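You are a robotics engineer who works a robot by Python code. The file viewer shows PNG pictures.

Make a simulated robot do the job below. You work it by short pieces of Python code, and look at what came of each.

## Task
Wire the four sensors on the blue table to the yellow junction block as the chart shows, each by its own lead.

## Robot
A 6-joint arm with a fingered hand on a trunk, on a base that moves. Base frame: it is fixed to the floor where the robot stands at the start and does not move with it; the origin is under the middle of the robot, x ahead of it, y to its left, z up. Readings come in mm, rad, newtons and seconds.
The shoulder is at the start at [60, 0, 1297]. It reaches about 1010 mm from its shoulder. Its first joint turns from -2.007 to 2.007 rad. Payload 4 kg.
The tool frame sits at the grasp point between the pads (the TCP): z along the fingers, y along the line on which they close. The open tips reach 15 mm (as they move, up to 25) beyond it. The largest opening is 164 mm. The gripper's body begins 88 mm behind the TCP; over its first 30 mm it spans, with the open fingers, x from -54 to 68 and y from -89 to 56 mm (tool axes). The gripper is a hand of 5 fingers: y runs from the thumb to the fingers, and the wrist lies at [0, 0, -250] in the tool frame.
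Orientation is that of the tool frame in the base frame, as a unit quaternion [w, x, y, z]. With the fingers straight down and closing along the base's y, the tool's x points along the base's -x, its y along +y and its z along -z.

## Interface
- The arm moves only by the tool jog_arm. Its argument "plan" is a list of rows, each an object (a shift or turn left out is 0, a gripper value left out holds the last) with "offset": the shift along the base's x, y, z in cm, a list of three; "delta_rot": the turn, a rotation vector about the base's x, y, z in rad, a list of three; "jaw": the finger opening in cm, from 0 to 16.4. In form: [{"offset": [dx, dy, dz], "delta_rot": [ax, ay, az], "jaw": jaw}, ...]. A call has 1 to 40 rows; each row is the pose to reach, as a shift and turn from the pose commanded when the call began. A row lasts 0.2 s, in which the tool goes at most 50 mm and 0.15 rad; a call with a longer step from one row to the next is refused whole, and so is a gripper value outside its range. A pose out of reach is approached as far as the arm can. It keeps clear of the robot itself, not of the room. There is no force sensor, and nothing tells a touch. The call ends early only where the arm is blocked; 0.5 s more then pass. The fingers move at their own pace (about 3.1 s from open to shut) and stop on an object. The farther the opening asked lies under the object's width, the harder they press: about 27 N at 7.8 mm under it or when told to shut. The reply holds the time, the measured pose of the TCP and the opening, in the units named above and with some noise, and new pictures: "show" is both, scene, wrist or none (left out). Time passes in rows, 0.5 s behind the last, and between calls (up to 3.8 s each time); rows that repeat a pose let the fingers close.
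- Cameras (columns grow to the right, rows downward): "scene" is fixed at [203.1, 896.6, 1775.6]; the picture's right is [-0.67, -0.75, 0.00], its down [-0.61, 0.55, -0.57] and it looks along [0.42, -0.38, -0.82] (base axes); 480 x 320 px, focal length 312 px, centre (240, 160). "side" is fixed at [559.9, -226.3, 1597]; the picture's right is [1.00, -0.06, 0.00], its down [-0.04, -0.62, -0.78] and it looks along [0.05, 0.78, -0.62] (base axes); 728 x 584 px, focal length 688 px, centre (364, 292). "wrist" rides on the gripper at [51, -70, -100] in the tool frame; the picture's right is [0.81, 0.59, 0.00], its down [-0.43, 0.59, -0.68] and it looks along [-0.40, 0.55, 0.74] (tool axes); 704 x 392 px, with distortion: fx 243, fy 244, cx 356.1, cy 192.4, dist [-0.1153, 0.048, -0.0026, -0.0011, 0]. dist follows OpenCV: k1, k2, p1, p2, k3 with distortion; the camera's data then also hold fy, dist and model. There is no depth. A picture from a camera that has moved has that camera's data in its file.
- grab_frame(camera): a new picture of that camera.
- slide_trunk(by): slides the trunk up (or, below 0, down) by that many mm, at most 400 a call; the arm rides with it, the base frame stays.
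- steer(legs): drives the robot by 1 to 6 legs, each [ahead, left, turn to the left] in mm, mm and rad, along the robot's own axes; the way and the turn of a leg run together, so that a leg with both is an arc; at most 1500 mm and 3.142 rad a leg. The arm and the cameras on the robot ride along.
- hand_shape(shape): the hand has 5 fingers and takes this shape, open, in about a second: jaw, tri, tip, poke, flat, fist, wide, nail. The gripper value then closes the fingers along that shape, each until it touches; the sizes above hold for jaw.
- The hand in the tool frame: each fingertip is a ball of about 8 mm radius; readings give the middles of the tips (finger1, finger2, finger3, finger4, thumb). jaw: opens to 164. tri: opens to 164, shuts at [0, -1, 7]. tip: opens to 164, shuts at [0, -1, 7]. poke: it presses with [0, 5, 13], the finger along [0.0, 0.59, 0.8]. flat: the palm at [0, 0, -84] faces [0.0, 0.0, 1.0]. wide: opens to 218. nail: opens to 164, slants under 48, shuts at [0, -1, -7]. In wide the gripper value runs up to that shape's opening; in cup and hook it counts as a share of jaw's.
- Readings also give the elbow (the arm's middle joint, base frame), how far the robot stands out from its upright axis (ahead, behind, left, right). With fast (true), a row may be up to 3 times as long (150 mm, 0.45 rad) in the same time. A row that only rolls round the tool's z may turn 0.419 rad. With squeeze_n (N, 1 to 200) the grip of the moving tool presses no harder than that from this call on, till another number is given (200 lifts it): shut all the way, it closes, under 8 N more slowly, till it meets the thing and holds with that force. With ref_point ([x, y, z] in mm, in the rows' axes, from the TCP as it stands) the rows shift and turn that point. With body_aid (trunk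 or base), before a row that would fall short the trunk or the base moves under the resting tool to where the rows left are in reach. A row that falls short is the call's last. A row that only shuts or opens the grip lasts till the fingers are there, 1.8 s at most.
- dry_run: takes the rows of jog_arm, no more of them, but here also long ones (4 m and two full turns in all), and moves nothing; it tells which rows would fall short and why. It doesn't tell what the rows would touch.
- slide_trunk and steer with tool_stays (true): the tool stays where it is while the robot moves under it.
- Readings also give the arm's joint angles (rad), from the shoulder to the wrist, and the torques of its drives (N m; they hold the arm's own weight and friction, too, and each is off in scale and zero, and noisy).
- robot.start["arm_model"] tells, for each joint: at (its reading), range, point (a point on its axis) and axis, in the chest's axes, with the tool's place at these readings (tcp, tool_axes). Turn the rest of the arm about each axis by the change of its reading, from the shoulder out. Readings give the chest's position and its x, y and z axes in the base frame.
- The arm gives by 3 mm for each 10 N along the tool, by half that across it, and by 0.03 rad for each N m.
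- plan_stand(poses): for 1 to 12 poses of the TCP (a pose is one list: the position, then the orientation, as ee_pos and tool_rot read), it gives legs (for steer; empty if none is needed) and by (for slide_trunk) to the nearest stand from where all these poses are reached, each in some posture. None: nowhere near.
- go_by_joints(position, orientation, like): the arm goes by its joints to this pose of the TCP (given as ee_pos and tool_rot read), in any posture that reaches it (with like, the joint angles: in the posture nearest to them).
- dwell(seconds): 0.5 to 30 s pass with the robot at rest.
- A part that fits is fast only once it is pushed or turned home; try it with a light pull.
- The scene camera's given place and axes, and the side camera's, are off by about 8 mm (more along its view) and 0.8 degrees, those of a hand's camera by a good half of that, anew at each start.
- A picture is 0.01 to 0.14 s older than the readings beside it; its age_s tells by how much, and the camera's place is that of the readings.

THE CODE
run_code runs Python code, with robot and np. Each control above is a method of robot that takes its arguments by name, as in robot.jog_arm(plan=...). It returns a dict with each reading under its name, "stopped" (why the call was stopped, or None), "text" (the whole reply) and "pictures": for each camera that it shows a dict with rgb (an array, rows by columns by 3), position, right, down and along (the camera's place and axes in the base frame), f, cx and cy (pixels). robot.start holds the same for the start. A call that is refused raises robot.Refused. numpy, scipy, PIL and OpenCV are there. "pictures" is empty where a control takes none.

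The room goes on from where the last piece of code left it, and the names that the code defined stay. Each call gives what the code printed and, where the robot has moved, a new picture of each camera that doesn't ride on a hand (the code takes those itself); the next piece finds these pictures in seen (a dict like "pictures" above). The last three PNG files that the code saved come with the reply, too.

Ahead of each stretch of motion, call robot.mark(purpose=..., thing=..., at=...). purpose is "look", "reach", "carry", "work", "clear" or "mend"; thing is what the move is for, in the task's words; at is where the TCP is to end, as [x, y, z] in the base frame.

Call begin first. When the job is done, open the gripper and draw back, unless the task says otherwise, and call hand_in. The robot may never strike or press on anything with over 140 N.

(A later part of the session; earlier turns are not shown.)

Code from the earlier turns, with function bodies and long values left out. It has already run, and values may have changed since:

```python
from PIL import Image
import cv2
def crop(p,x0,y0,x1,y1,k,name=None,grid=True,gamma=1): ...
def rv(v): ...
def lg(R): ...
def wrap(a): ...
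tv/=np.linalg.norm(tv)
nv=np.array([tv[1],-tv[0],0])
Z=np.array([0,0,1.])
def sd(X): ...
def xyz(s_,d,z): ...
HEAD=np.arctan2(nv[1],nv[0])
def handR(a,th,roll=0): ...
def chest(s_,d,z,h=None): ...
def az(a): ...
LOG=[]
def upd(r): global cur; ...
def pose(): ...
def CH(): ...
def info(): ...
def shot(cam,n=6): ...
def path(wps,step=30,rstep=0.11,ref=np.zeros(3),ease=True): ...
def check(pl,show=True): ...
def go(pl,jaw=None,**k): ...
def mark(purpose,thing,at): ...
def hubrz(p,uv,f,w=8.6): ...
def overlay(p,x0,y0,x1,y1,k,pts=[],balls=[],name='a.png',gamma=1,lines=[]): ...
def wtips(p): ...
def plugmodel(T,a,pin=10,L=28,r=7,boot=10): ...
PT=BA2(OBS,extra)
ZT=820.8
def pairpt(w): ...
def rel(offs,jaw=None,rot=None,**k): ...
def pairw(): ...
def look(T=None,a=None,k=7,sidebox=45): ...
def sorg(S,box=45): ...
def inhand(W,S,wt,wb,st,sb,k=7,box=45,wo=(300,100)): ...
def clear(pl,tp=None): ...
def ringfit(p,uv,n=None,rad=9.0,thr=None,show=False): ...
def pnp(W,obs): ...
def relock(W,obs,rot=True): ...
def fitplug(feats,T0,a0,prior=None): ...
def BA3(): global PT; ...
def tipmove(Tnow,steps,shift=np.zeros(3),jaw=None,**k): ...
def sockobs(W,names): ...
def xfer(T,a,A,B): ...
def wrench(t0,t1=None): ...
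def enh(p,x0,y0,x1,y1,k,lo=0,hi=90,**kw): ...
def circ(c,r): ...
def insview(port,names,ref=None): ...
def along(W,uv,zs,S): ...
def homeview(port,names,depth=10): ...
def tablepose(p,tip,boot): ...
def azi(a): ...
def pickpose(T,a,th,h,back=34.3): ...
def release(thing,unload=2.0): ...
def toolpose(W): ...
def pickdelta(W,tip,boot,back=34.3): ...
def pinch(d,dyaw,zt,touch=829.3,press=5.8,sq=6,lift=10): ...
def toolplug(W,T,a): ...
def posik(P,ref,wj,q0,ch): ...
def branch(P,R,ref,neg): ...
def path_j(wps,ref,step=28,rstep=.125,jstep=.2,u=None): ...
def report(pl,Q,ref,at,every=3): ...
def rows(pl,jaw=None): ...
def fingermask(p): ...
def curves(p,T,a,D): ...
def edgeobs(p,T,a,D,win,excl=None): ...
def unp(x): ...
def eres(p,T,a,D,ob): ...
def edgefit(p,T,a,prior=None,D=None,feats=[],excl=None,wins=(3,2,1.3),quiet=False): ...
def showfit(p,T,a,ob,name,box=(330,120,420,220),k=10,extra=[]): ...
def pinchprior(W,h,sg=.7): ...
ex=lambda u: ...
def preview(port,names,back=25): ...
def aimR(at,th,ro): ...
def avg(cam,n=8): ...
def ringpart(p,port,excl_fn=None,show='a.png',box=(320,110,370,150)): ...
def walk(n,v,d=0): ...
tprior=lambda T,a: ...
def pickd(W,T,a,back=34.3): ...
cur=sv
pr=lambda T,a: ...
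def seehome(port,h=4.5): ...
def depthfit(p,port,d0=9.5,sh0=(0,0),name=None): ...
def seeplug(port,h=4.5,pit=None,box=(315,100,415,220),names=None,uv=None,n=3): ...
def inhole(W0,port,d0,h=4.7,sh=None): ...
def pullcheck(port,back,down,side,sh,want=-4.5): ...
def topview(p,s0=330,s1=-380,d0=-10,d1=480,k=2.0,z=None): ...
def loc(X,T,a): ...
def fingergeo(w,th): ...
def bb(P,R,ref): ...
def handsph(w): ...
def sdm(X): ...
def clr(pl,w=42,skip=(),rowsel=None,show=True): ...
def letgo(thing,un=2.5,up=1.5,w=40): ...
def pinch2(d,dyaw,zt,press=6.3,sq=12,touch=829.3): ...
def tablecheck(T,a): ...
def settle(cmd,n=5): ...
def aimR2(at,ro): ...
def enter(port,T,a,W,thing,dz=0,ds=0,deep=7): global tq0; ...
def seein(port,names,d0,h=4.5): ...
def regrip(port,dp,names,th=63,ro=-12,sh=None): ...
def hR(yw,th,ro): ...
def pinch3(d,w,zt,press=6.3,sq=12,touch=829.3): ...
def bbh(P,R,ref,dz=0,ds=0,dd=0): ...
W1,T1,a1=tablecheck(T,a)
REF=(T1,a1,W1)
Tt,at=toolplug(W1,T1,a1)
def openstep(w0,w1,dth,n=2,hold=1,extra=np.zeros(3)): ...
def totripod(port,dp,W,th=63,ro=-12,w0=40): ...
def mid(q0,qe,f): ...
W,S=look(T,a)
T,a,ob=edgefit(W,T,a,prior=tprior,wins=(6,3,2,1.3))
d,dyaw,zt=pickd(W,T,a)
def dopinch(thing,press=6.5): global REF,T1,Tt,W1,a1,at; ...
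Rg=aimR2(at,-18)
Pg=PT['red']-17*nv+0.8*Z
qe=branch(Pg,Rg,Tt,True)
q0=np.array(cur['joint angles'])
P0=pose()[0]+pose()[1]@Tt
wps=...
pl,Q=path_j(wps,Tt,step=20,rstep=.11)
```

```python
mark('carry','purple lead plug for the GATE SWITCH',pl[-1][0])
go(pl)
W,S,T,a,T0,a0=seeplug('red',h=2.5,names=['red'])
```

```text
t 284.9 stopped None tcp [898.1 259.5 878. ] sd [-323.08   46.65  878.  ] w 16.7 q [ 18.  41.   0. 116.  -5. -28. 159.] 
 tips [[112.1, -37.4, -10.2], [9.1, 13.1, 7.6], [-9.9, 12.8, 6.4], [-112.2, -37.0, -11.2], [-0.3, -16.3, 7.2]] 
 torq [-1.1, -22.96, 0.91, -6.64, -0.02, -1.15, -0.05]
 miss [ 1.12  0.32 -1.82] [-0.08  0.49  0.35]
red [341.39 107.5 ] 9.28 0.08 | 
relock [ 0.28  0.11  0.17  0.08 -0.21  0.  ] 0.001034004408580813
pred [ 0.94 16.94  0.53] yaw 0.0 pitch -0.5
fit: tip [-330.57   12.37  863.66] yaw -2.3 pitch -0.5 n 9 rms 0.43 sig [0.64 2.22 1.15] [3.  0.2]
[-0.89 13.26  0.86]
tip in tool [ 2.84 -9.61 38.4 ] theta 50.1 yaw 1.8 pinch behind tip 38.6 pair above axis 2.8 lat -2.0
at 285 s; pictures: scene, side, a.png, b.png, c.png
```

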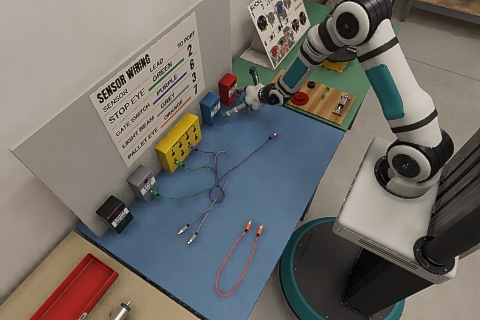

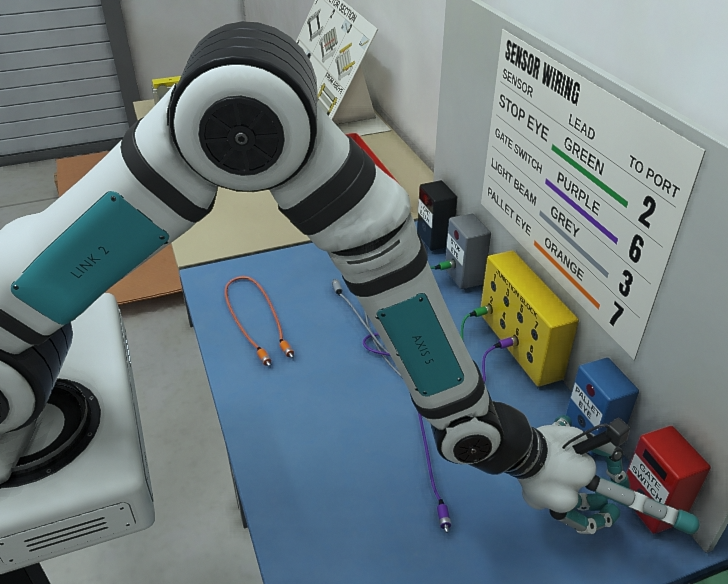

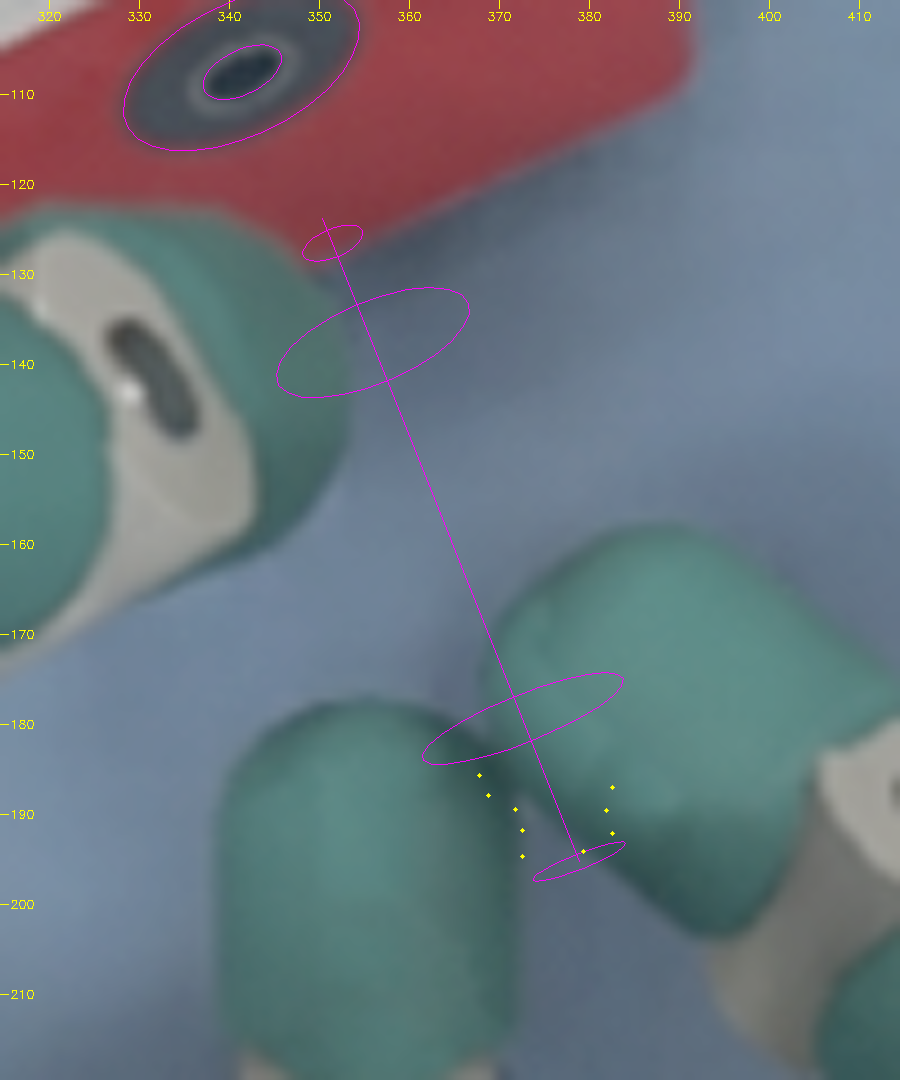

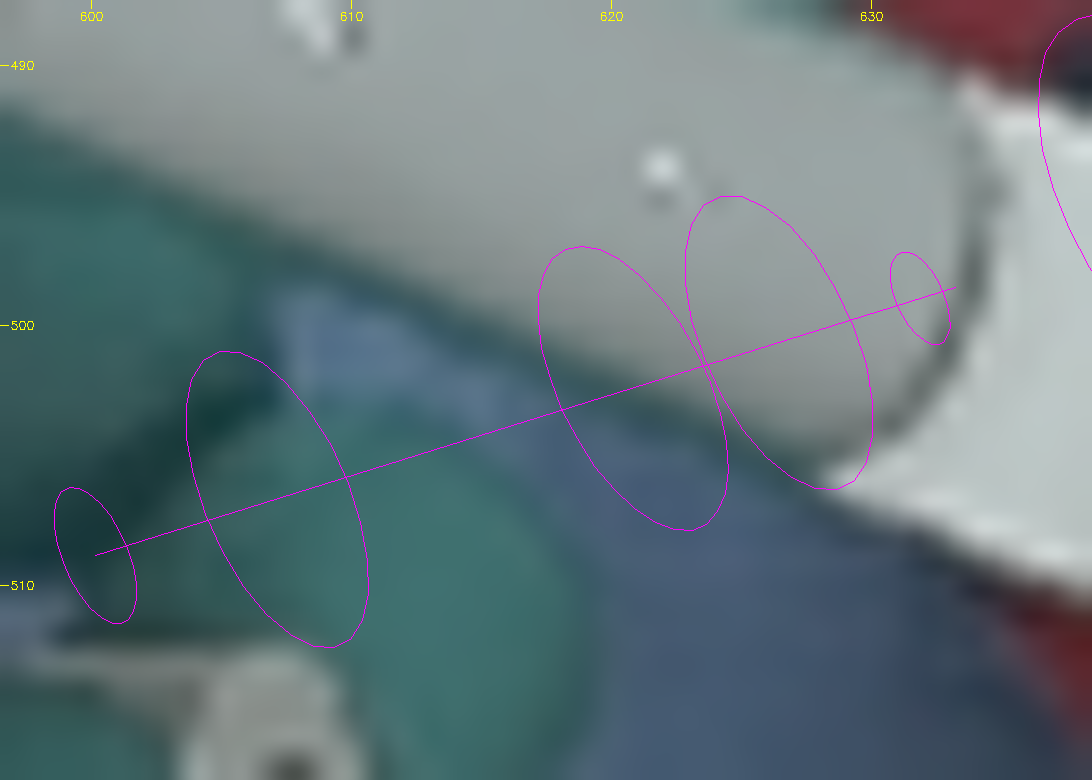

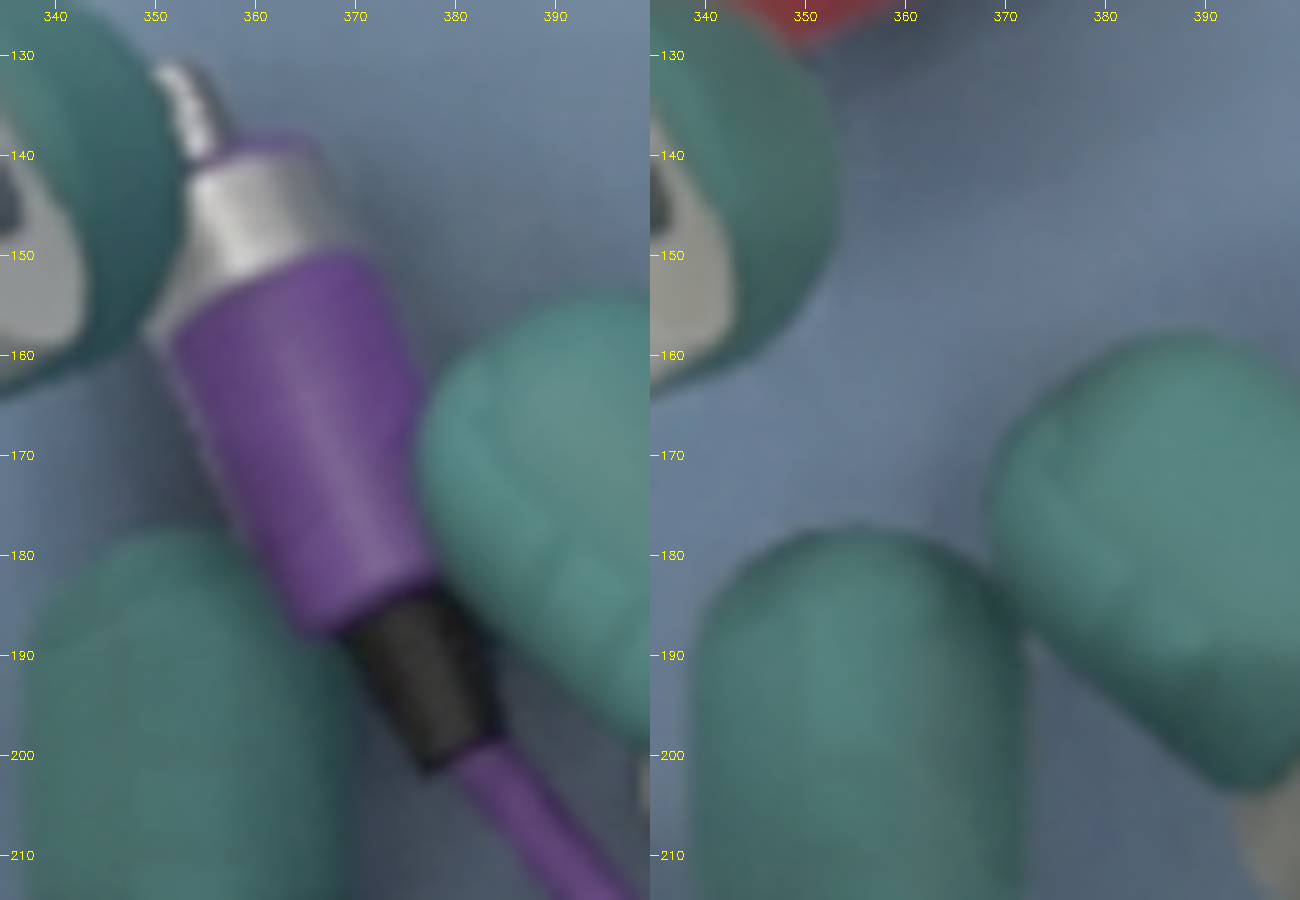

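```python
S=shot('side',5)
Image.fromarray(topview(S,s0=300,s1=-380,d0=-10,d1=300,k=1.9,z=ZT+3)).save('a.png')
Sc=avg('scene',6)
Image.fromarray(cv2.resize(np.asarray(Sc['rgb'])[110:260,130:300].astype(np.uint8),None,fx=7,fy=7,interpolation=cv2.INTER_CUBIC)).save('b.png')
Image.fromarray(crop(S,420,490,470,540,18)).save('c.png')
```

```text
at 285 s; pictures: a.png, b.png, c.png
```

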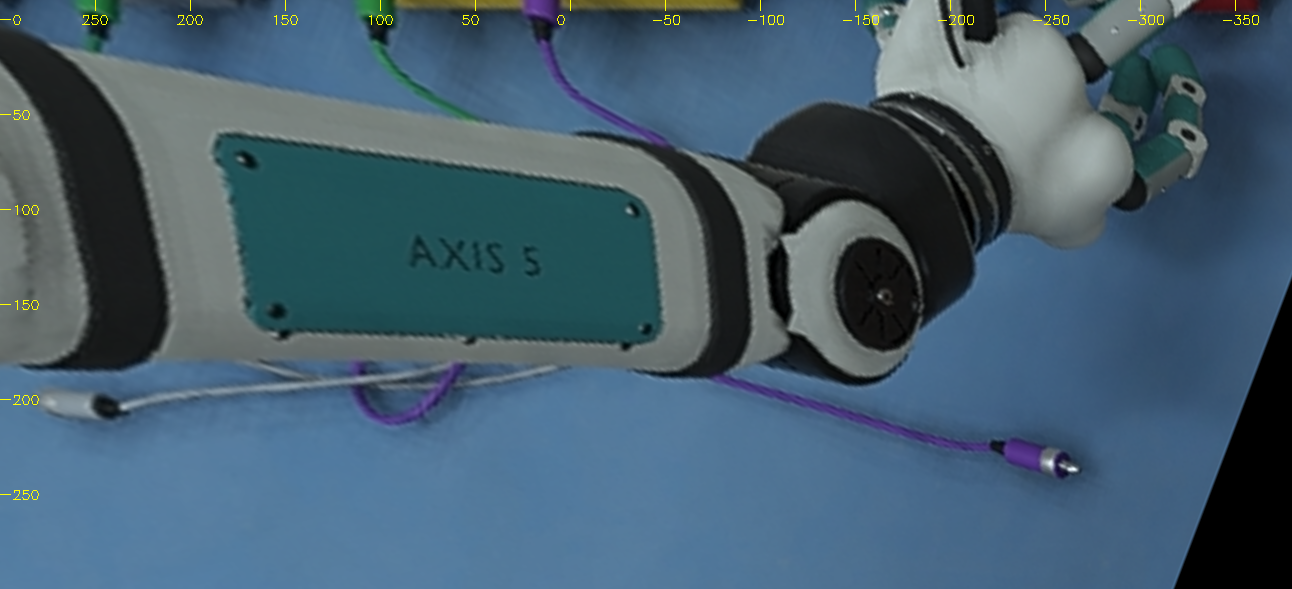

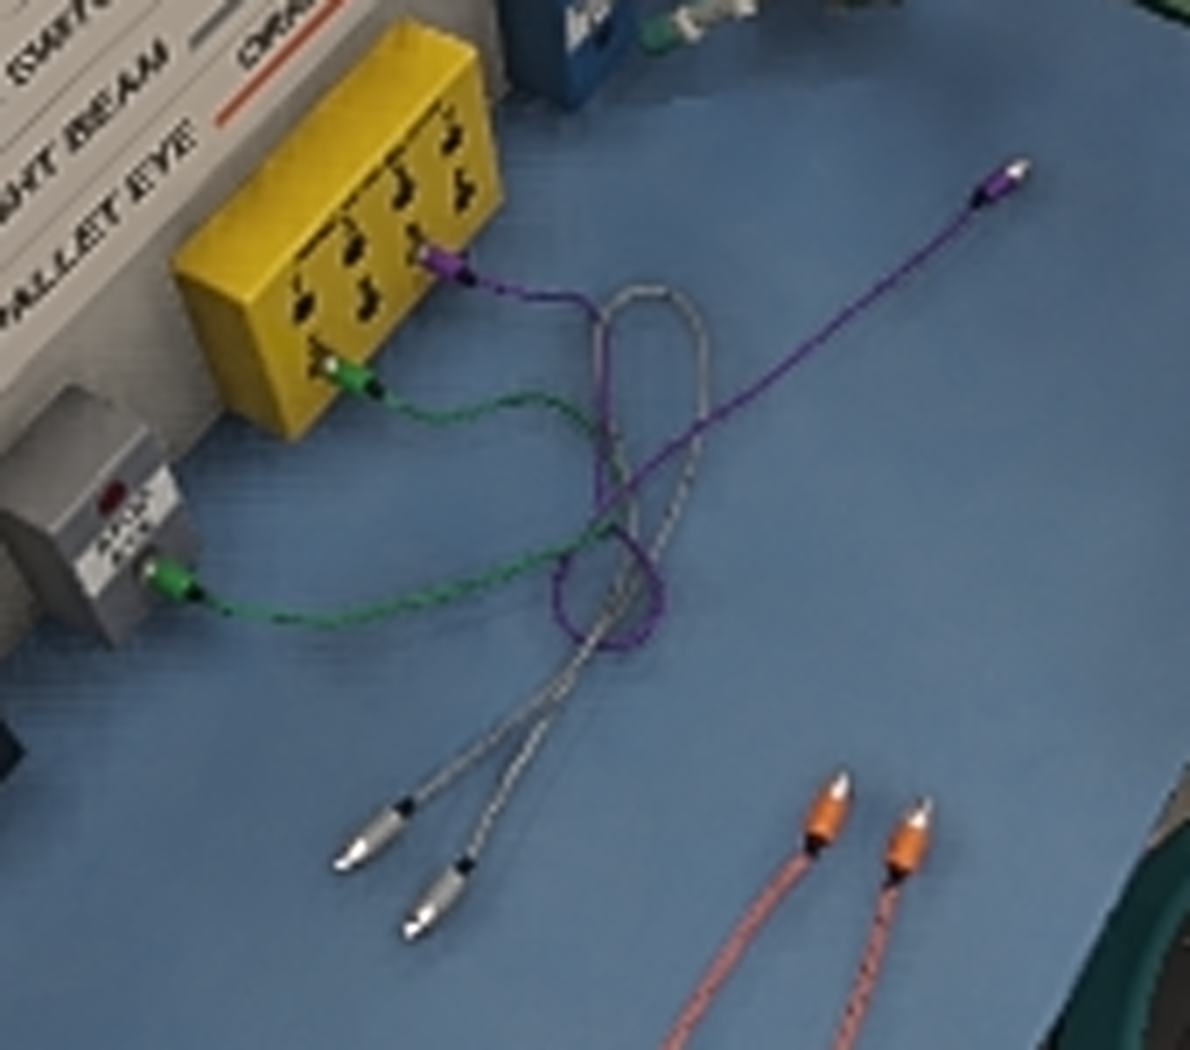

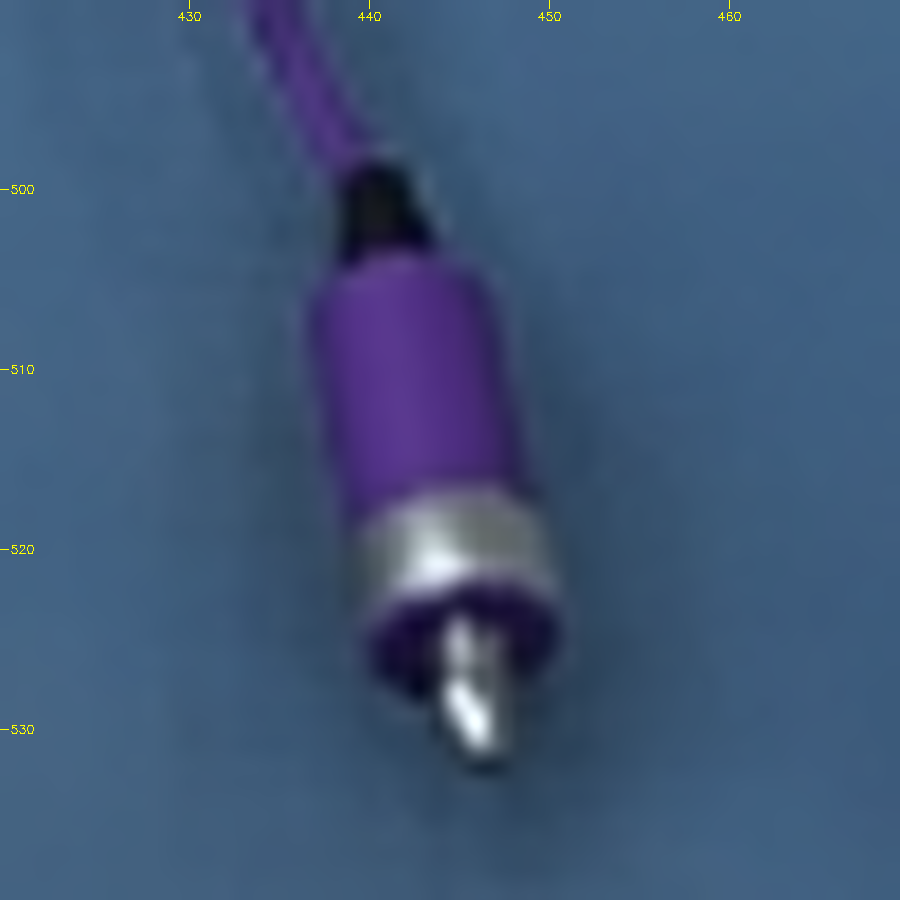

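```python
T,a=tablepose(S,(446.3,531.5),(440.3,498.5));T,a,ob=edgefit(S,T,a,prior=tprior,wins=(2,1.3,1))
P,R1=pickpose(T,a,49.5,13,back=32.7);ref=pairpt(42)
qe=branch(P,R1,ref,True);print(np.degrees(qe).round())
q0=np.array(cur['joint angles']);P0=pose()[0]+pose()[1]@ref
wps=[(P0-35*nv+8*Z+5*tv,mid(q0,qe,.08)),(P0+(P-P0)*[.7,.7,0]+15*Z,mid(q0,qe,.6)),(P+Z*18-4*a,mid(q0,qe,.97)),(P,qe[4:])]
pl,Q=path_j(wps,ref,step=28,rstep=.125)
aT=R1.T@a;report(pl,Q,ref,aT);c=clr(pl,42)
if min(v[0] for v in c.values())>8:
    mark('mend','purple lead plug for the GATE SWITCH',pl[-1][0])
    go(pl,[16,22,30,36]+[42]*(len(pl)-4),squeeze_n=12)
    W,S=look(T,a)
    T,a,ob=edgefit(W,T,a,prior=tprior,wins=(6,3,2,1.3))
    d,dyaw,zt=pickd(W,T,a,back=32.7)
    showfit(W,T,a,ob,'a.png',box=(330,120,430,230),k=8)
    Image.fromarray(topview(S,s0=300,s1=-380,d0=-10,d1=300,k=1.9,z=ZT+3)).save('b.png')
```

```text
tip [-269.41  238.69  827.8 ] len 48.6 az rel -106.8
fit: tip [-270.89  238.57  827.6 ] yaw -105.7 pitch -0.0 n 61 rms 0.18 sig [0.29 0.17 0.1 ] [0.53 0.17]
[ -8.  46.   0. 108. 129. -63. 153.]
0 [-329.   65.  859.] az -2.0 pitch -0.0 wrist [-269.  242. 1036.] q [ 18.  41. 117.  -2. -29. 159.]
3 [-311.  123.  868.] az -21.0 pitch 2.0 wrist [-214.  284. 1044.] q [ 12.  36. 127.  24. -36. 158.]
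6 [-281.  158.  872.] az -41.0 pitch 4.0 wrist [-138.  289. 1041.] q [  1.  35. 129.  56. -44. 156.]
9 [-257.  190.  872.] az -63.0 pitch 6.0 wrist [ -77.  271. 1037.] q [ -8.  37. 125.  86. -52. 155.]
12 [-238.  220.  867.] az -84.0 pitch 4.0 wrist [ -46.  238. 1039.] q [-11.  40. 119. 110. -59. 154.]
15 [-235.  229.  850.] az -104.0 pitch 0.0 wrist [ -59.  187. 1034.] q [ -8.  44. 109. 127. -63. 153.]
16 [-237.  229.  842.] az -106.0 pitch -0.0 wrist [ -64.  180. 1027.] q [ -8.  46. 108. 129. -63. 153.]
rows 17 margin 13.1
tips min d [41. 58. 58. 35. 38.] min z [899. 849. 850. 881. 872.]
clear: {'table': (12.5, 16, 'f3'), 'red': (23.8, 0, 'th')}
t 288.7 stopped None tcp [696.7 281.2 864.9] sd [-243.61  232.98  864.9 ] w 42.0 q [ -8.  46.   0. 108. 129. -64. 153.] 
 tips [[112.1, -37.4, -10.2], [17.1, 23.1, 7.0], [-17.3, 22.2, 6.1], [-112.2, -37.0, -11.2], [0.5, -28.7, 7.1]] 
 torq [-0.79, -23.12, 0.82, -5.84, -0.5, -0.98, -0.04]
 miss [-2.04  2.73  0.54] [-0.3  -0.15 -0.46]
fit: tip [-270.53  236.94  827.6 ] yaw -105.4 pitch 0.0 n 56 rms 0.15 sig [0.2  0.07 0.1 ] [0.34 0.17]
shift along 1.5 left 2.4 yaw 0.7 pair z 843.2 843.5
at 289 s; pictures: scene, side, a.png, b.png
```

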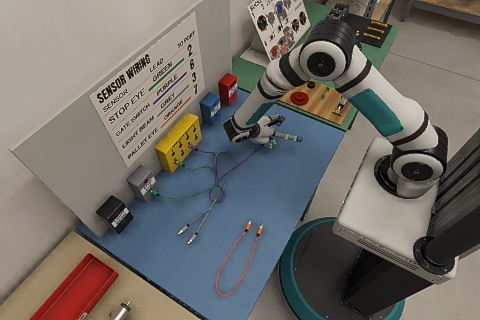

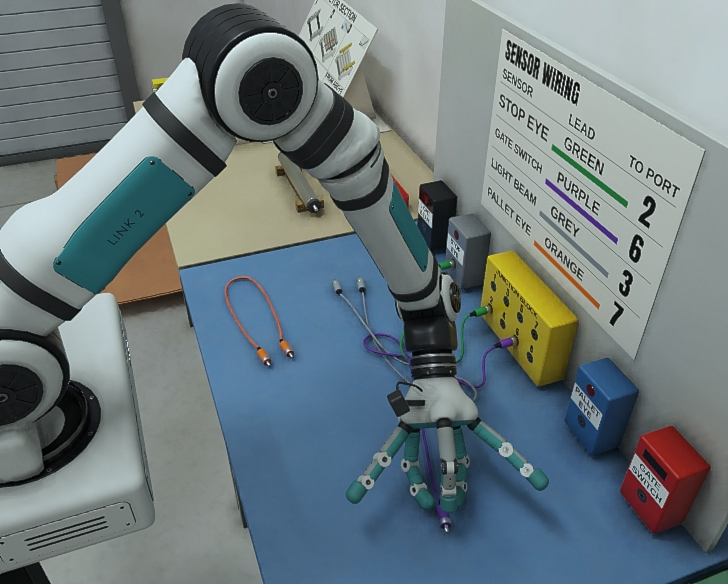

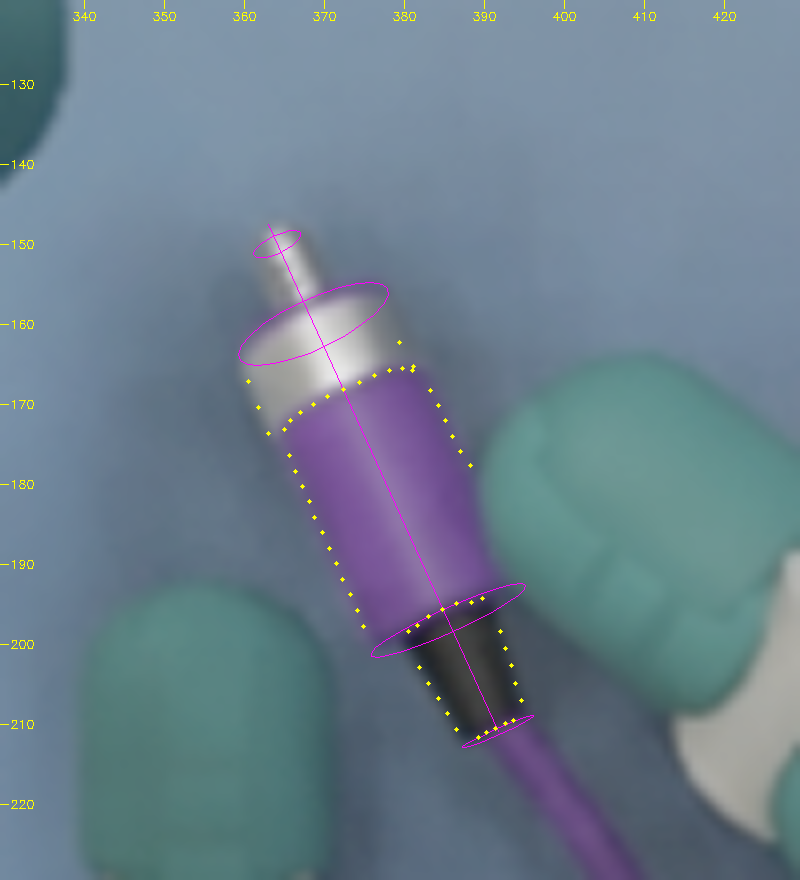

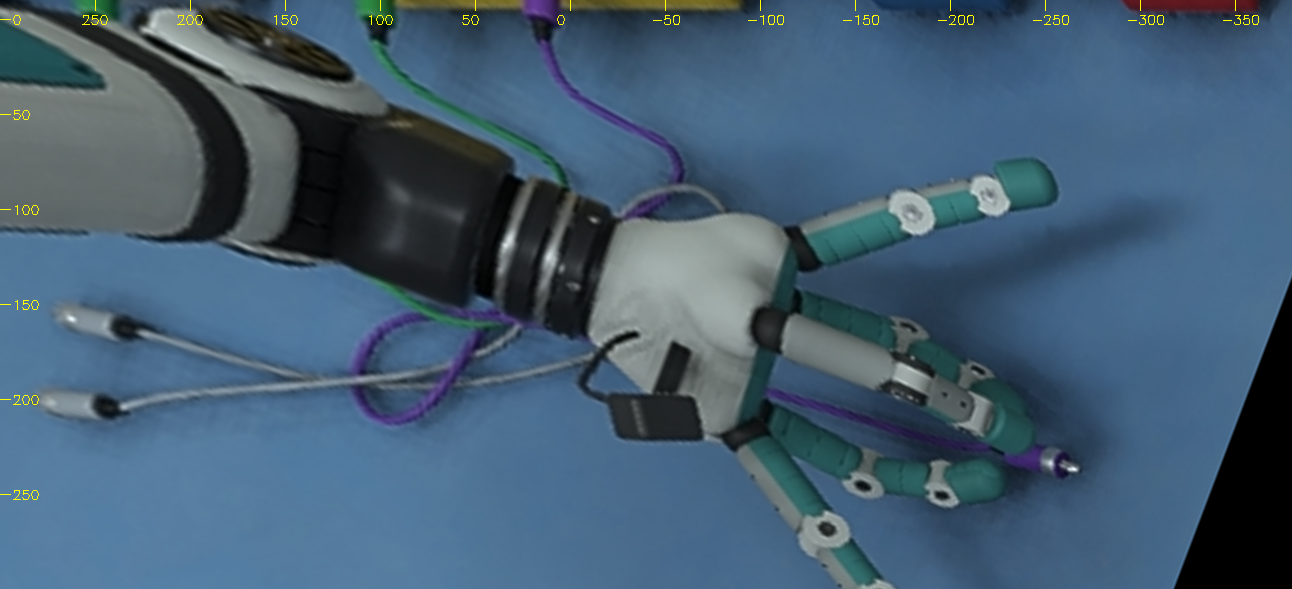

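```python
def dopinch(thing,press=6.5,wait=.8):
    global W1,T1,a1,REF,Tt,at
    mark('reach',thing,pose()[0]+d-Z*(zt-823))
    n0=len(LOG)
    pinch2(d,dyaw,zt,press=press)
    if wait: upd(robot.dwell(seconds=wait))
    print([(r['time_s'],r['width'],r['fingertips'][1],r['fingertips'][2],r['fingertips'][3][0]) for r in LOG[n0:]])
    W1,T1,a1=tablecheck(T,a);REF=(T1,a1,W1);Tt,at=toolplug(W1,T1,a1)
dopinch('purple lead plug for the GATE SWITCH')
```

```text
t 291.8 stopped None tcp [699.2 276.7 846.1] sd [-248.64  231.9   846.1 ] w 18.2 q [ -8.  48.   0. 107. 127. -62. 155.] 
 tips [[95.1, -30.9, 3.7], [12.5, 8.1, 4.4], [-12.4, 8.5, 4.3], [-94.0, -29.6, 3.4], [0.0, -6.3, -0.4]] 
 torq [-0.95, -23.1, 0.83, -5.55, -0.45, -1.01, -0.09]
t 292.4 stopped None tcp [699.2 276.6 846.4] sd [-248.74  231.93  846.4 ] w 14.8 q [ -8.  48.   0. 107. 127. -62. 155.] 
 tips [[112.4, -36.1, -9.8], [13.3, 13.9, 8.3], [-13.0, 13.4, 7.4], [-109.9, -36.4, -9.4], [-0.3, -15.5, 5.0]] 
 torq [-1.02, -23.03, 0.76, -5.6, -0.33, -0.79, -0.13]
pair [-246.03  231.34  830.9 ]
[(291.8, 18.2, [12.5, 8.1, 4.4], [-12.4, 8.5, 4.3], -94.0), (292.4, 14.8, [13.3, 13.9, 8.3], [-13.0, 13.4, 7.4], -109.9), (293.2, 16.9, [12.8, 14.7, 7.3], [-11.8, 13.5, 6.0], -113.1)]
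fit: tip [-275.69  238.02  827.61] yaw -105.4 pitch -0.0 n 47 rms 0.2 sig [0.21 0.07 0.1 ] [0.32 0.17]
tip in tool [ 0.2  -3.99 33.6 ] theta 49.8 yaw 0.1 pinch behind tip 32.3 pair above axis 3.6 lat 0.4
pic-reading [1.36 0.29 0.34]
tip in tool [ 0.2  -3.99 33.6 ] theta 49.8 yaw 0.1 pinch behind tip 32.3 pair above axis 3.6 lat 0.4
at 293 s; pictures: scene, side, a.png, b.png
```

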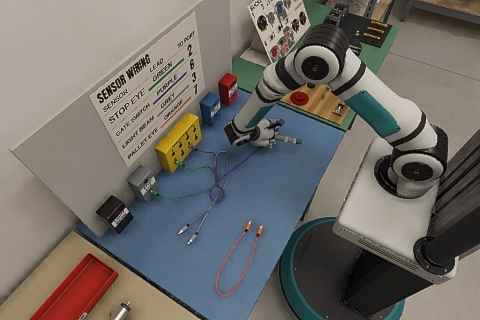

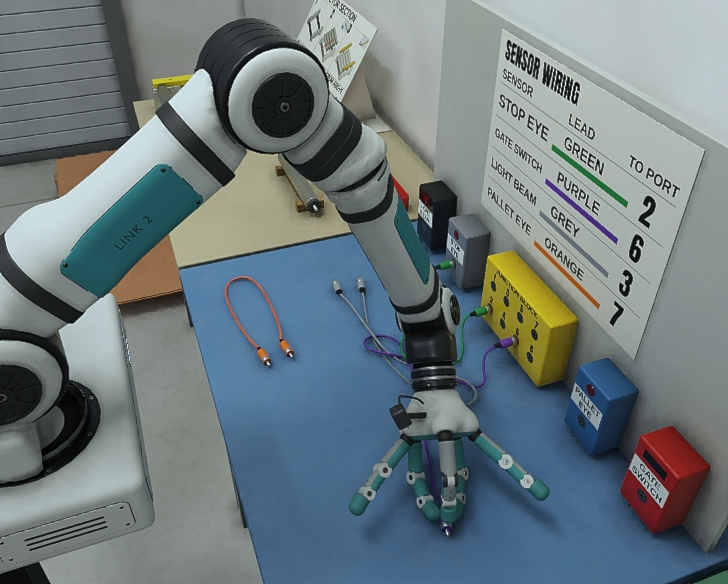

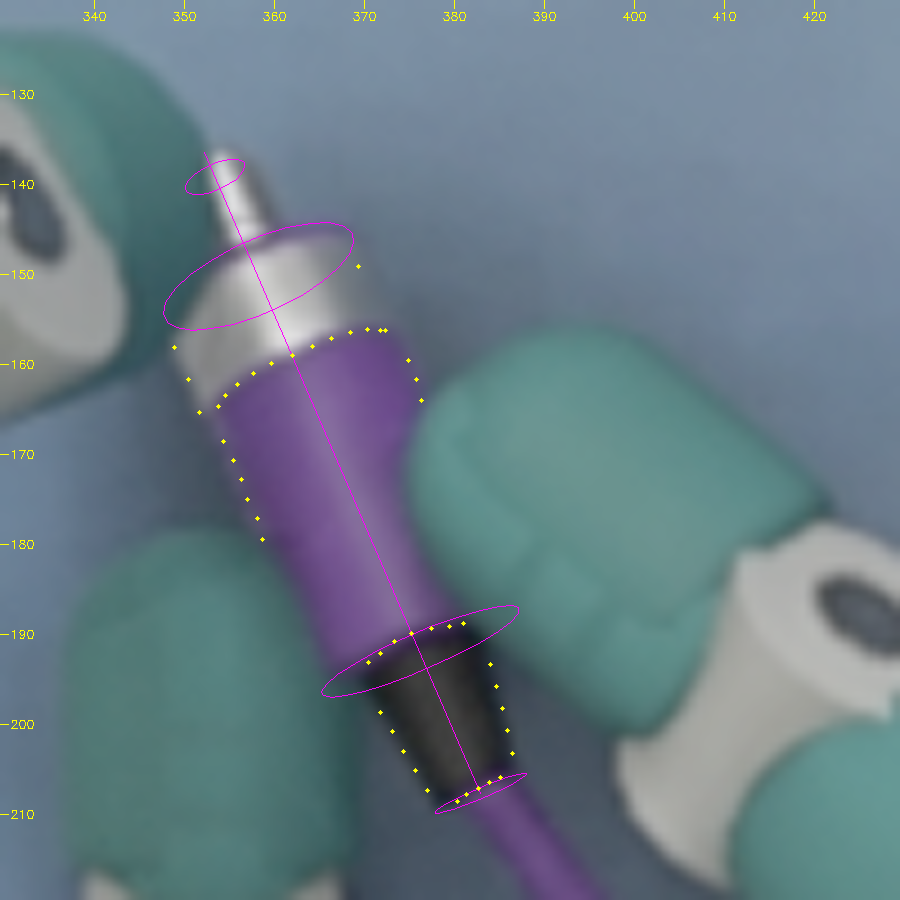

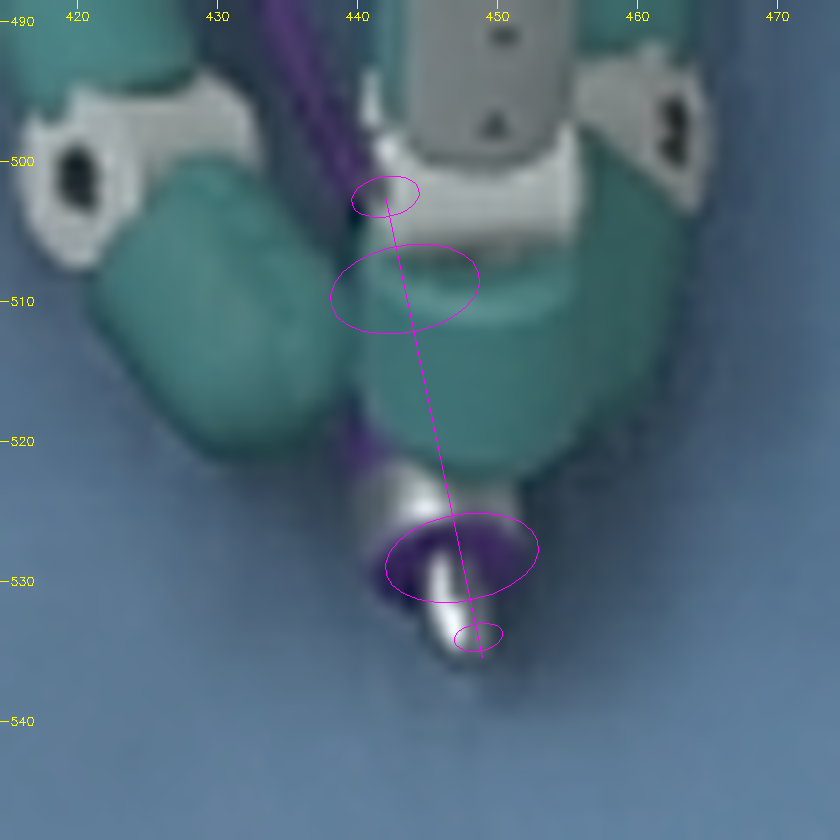

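```python
p0,R0=pose();P0=p0+R0@Tt
def yawed(az): return rv(Z*wrap(np.radians(az)+HEAD-azi(R0@at)))@R0
wps=[(P0+7*Z+3*(R0@at),R0),(xyz(-320,236,841),yawed(-102)),(xyz(-372,212,843),yawed(-97)),(xyz(-410,178,845),yawed(-90))]
pl=path(wps,step=14,rstep=.06,ref=Tt);m,Q=check(pl);clr(pl,16)
print([sd(p+R@Tt).round().tolist() for p,R in pl])
if m>np.radians(3):
    mark('carry','purple lead plug for the GATE SWITCH',pl[-1][0]);tq0=np.array(cur['joint torques'])
    go(pl)
    W=shot('wrist',3);S=shot('side',3)
    Image.fromarray(np.hstack([crop(P_,335,125,410,215,9,gamma=.6) for P_ in (REF[2],W)])).save('a.png')
    Sc=avg('scene',4)
    Image.fromarray(cv2.resize(np.asarray(Sc['rgb'])[110:260,130:300].astype(np.uint8),None,fx=7,fy=7,interpolation=cv2.INTER_CUBIC)).save('b.png')
```

```text
rows 15 margin deg 17.6 err 0.0 max dq 0.04 min|j6| 52.0 end q [  7.  46.   0. 107. 105. -52. 146.] wrist min d,z 178.0 1009.0
clear: {'table': (4.4, 0, 'f2')}
[[-276.0, 240.0, 830.0], [-279.0, 240.0, 835.0], [-288.0, 241.0, 838.0], [-302.0, 239.0, 840.0], [-316.0, 237.0, 841.0], [-329.0, 234.0, 841.0], [-341.0, 229.0, 842.0], [-354.0, 223.0, 842.0], [-365.0, 216.0, 843.0], [-376.0, 209.0, 843.0], [-386.0, 201.0, 844.0], [-396.0, 193.0, 844.0], [-404.0, 185.0, 845.0], [-409.0, 180.0, 845.0], [-410.0, 178.0, 845.0]]
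t 296.8 stopped None tcp [791.1 165.  862.8] sd [-382.28  176.56  862.8 ] w 16.5 q [  7.  46.   0. 107. 105. -51. 146.] 
 tips [[113.5, -35.1, -11.3], [11.1, 13.2, 7.4], [-11.4, 12.7, 6.6], [-113.1, -36.5, -10.7], [-0.6, -16.3, 7.0]] 
 torq [-0.96, -23.11, 0.88, -6.6, -0.62, -1.03, -0.03]
 miss [ 1.43 -0.16 -0.77] [ 0.59  0.03 -0.16]
at 297 s; pictures: scene, side, a.png, b.png
```

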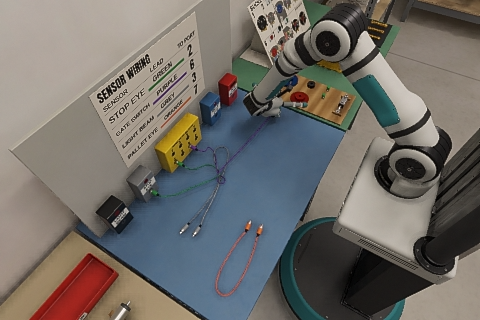

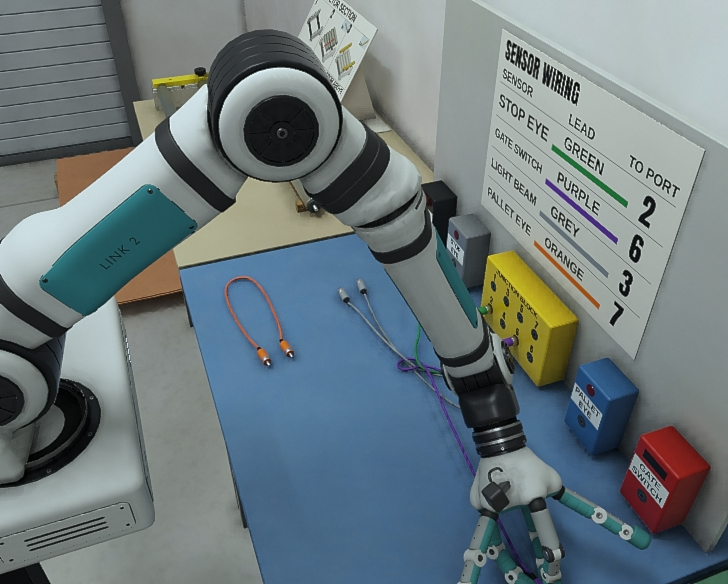

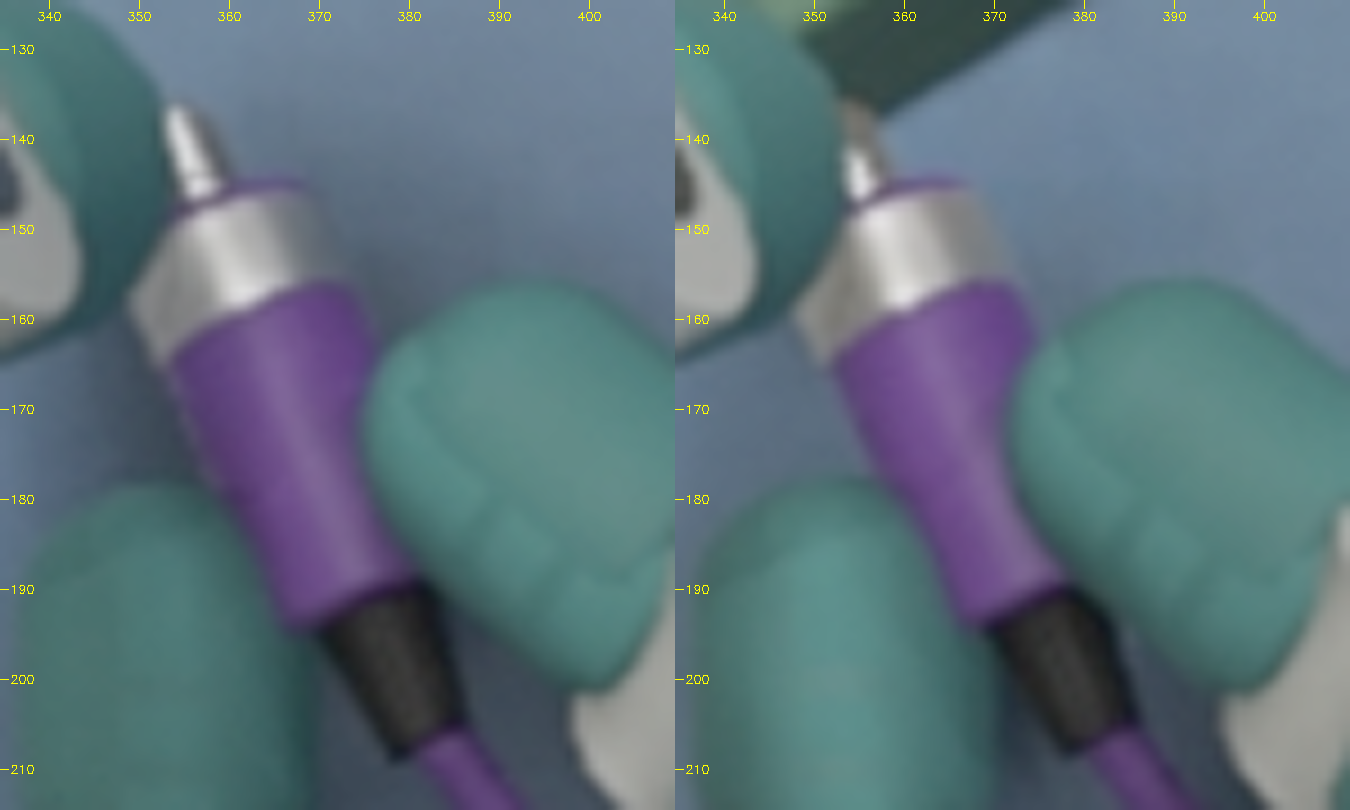

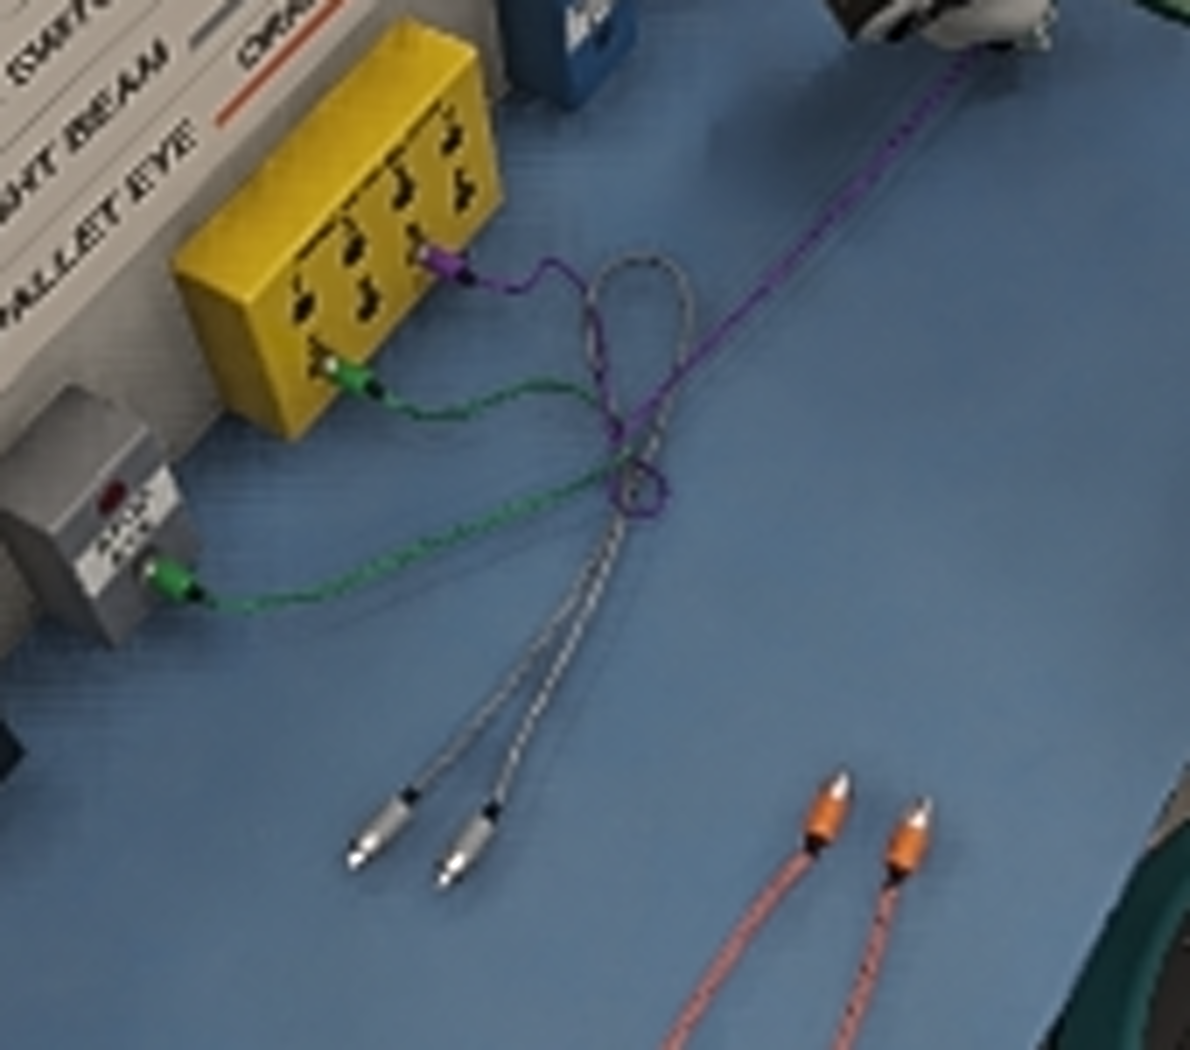

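```python
Rg=aimR2(at,-18);Pg=PT['red']-17*nv+0.8*Z
qe=branch(Pg,Rg,Tt,True);q0=np.array(cur['joint angles']);P0=pose()[0]+pose()[1]@Tt
wps=[(xyz(-388,130,858),mid(q0,qe,.33)),(xyz(-355,76,866),mid(q0,qe,.7)),(Pg-20*nv+2*Z-3*tv,mid(q0,qe,.96)),(Pg,qe[4:])]
pl,Q=path_j(wps,Tt,step=18,rstep=.1)
report(pl,Q,Tt,at,every=2);c=clr(pl,16)
print([round(np.linalg.norm((sd(p+R@(Tt-48*at))-[5,150,825]))) for p,R in pl])
if min(v[0] for v in c.values())>8:
    mark('carry','purple lead plug for the GATE SWITCH',pl[-1][0])
    go(pl)
    W,S,T,a,T0,a0=seeplug('red',h=4,names=['red'])
```

```text
0 [-410.  175.  845.] az -89.0 pitch -0.0 wrist [-191.  180. 1025.] q [  7.  46. 108. 104. -51. 146.]
2 [-404.  163.  849.] az -79.0 pitch 2.0 wrist [-183.  200. 1022.] q [  6.  45. 112.  94. -49. 147.]
4 [-397.  148.  854.] az -68.0 pitch 3.0 wrist [-181.  221. 1022.] q [  7.  43. 116.  82. -47. 149.]
6 [-389.  131.  858.] az -57.0 pitch 3.0 wrist [-186.  240. 1024.] q [  8.  42. 119.  70. -44. 150.]
8 [-378.  114.  861.] az -46.0 pitch 3.0 wrist [-197.  255. 1027.] q [  9.  40. 122.  56. -42. 152.]
10 [-367.   95.  865.] az -35.0 pitch 3.0 wrist [-212.  264. 1032.] q [ 12.  39. 123.  42. -39. 154.]
12 [-355.   75.  866.] az -24.0 pitch 2.0 wrist [-230.  267. 1035.] q [ 14.  39. 123.  27. -36. 156.]
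14 [-343.   58.  866.] az -14.0 pitch 1.0 wrist [-250.  264. 1037.] q [ 17.  39. 122.  12. -33. 158.]
16 [-332.   35.  866.] az -3.0 pitch -0.0 wrist [-269.  250. 1038.] q [ 18.  40. 118.  -2. -30. 159.]
18 [-330.   16.  864.] az -0.0 pitch 0.0 wrist [-274.  235. 1035.] q [ 18.  42. 115.  -6. -29. 160.]
18 [-330.   16.  864.] az -0.0 pitch 0.0 wrist [-274.  235. 1035.] q [ 18.  42. 115.  -6. -29. 160.]
rows 19 margin 12.1
tips min d [30. 47. 48. 29. 29.] min z [897. 848. 849. 879. 871.]
clear: {'table': (19.4, 0, 'f3'), 'blue': (22.3, 18, 'f4'), 'red': (22.4, 18, 'th')}
[368, 366, 363, 361, 359, 357, 355, 353, 350, 348, 346, 345, 343, 343, 342, 343, 344, 347, 348]
t 301.8 stopped None tcp [900.7 261.9 882.1] sd [-321.54   43.47  882.1 ] w 16.5 q [ 18.  41.   0. 116.  -5. -29. 159.] 
 tips [[113.5, -35.1, -11.3], [11.1, 13.2, 7.4], [-11.4, 12.7, 6.6], [-113.1, -36.5, -10.7], [-0.6, -16.3, 7.0]] 
 torq [-0.87, -22.83, 0.72, -7.2, 0.03, -1.12, -0.12]
 miss [0.21 2.4  0.84] [-0.19 -0.12 -0.1 ]
red [346.32 114.09] 9.2 0.1 | 
relock [-0.05 -0.63 -0.14 -0.38  0.07 -0.17] 0.002325522953071868
pred [ 2.26 16.39  1.5 ] yaw -0.2 pitch 0.0
fit: tip [-327.32   15.53  864.54] yaw -0.0 pitch 0.1 n 43 rms 0.36 sig [0.14 0.19 0.52] [0.34 0.22]
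[ 2.35 16.43  1.74]
tip in tool [ 0.19 -4.16 33.41] theta 49.7 yaw 0.0 pinch behind tip 31.2 pair above axis 4.0 lat -0.3
at 302 s; pictures: scene, side, a.png, b.png, c.png
```

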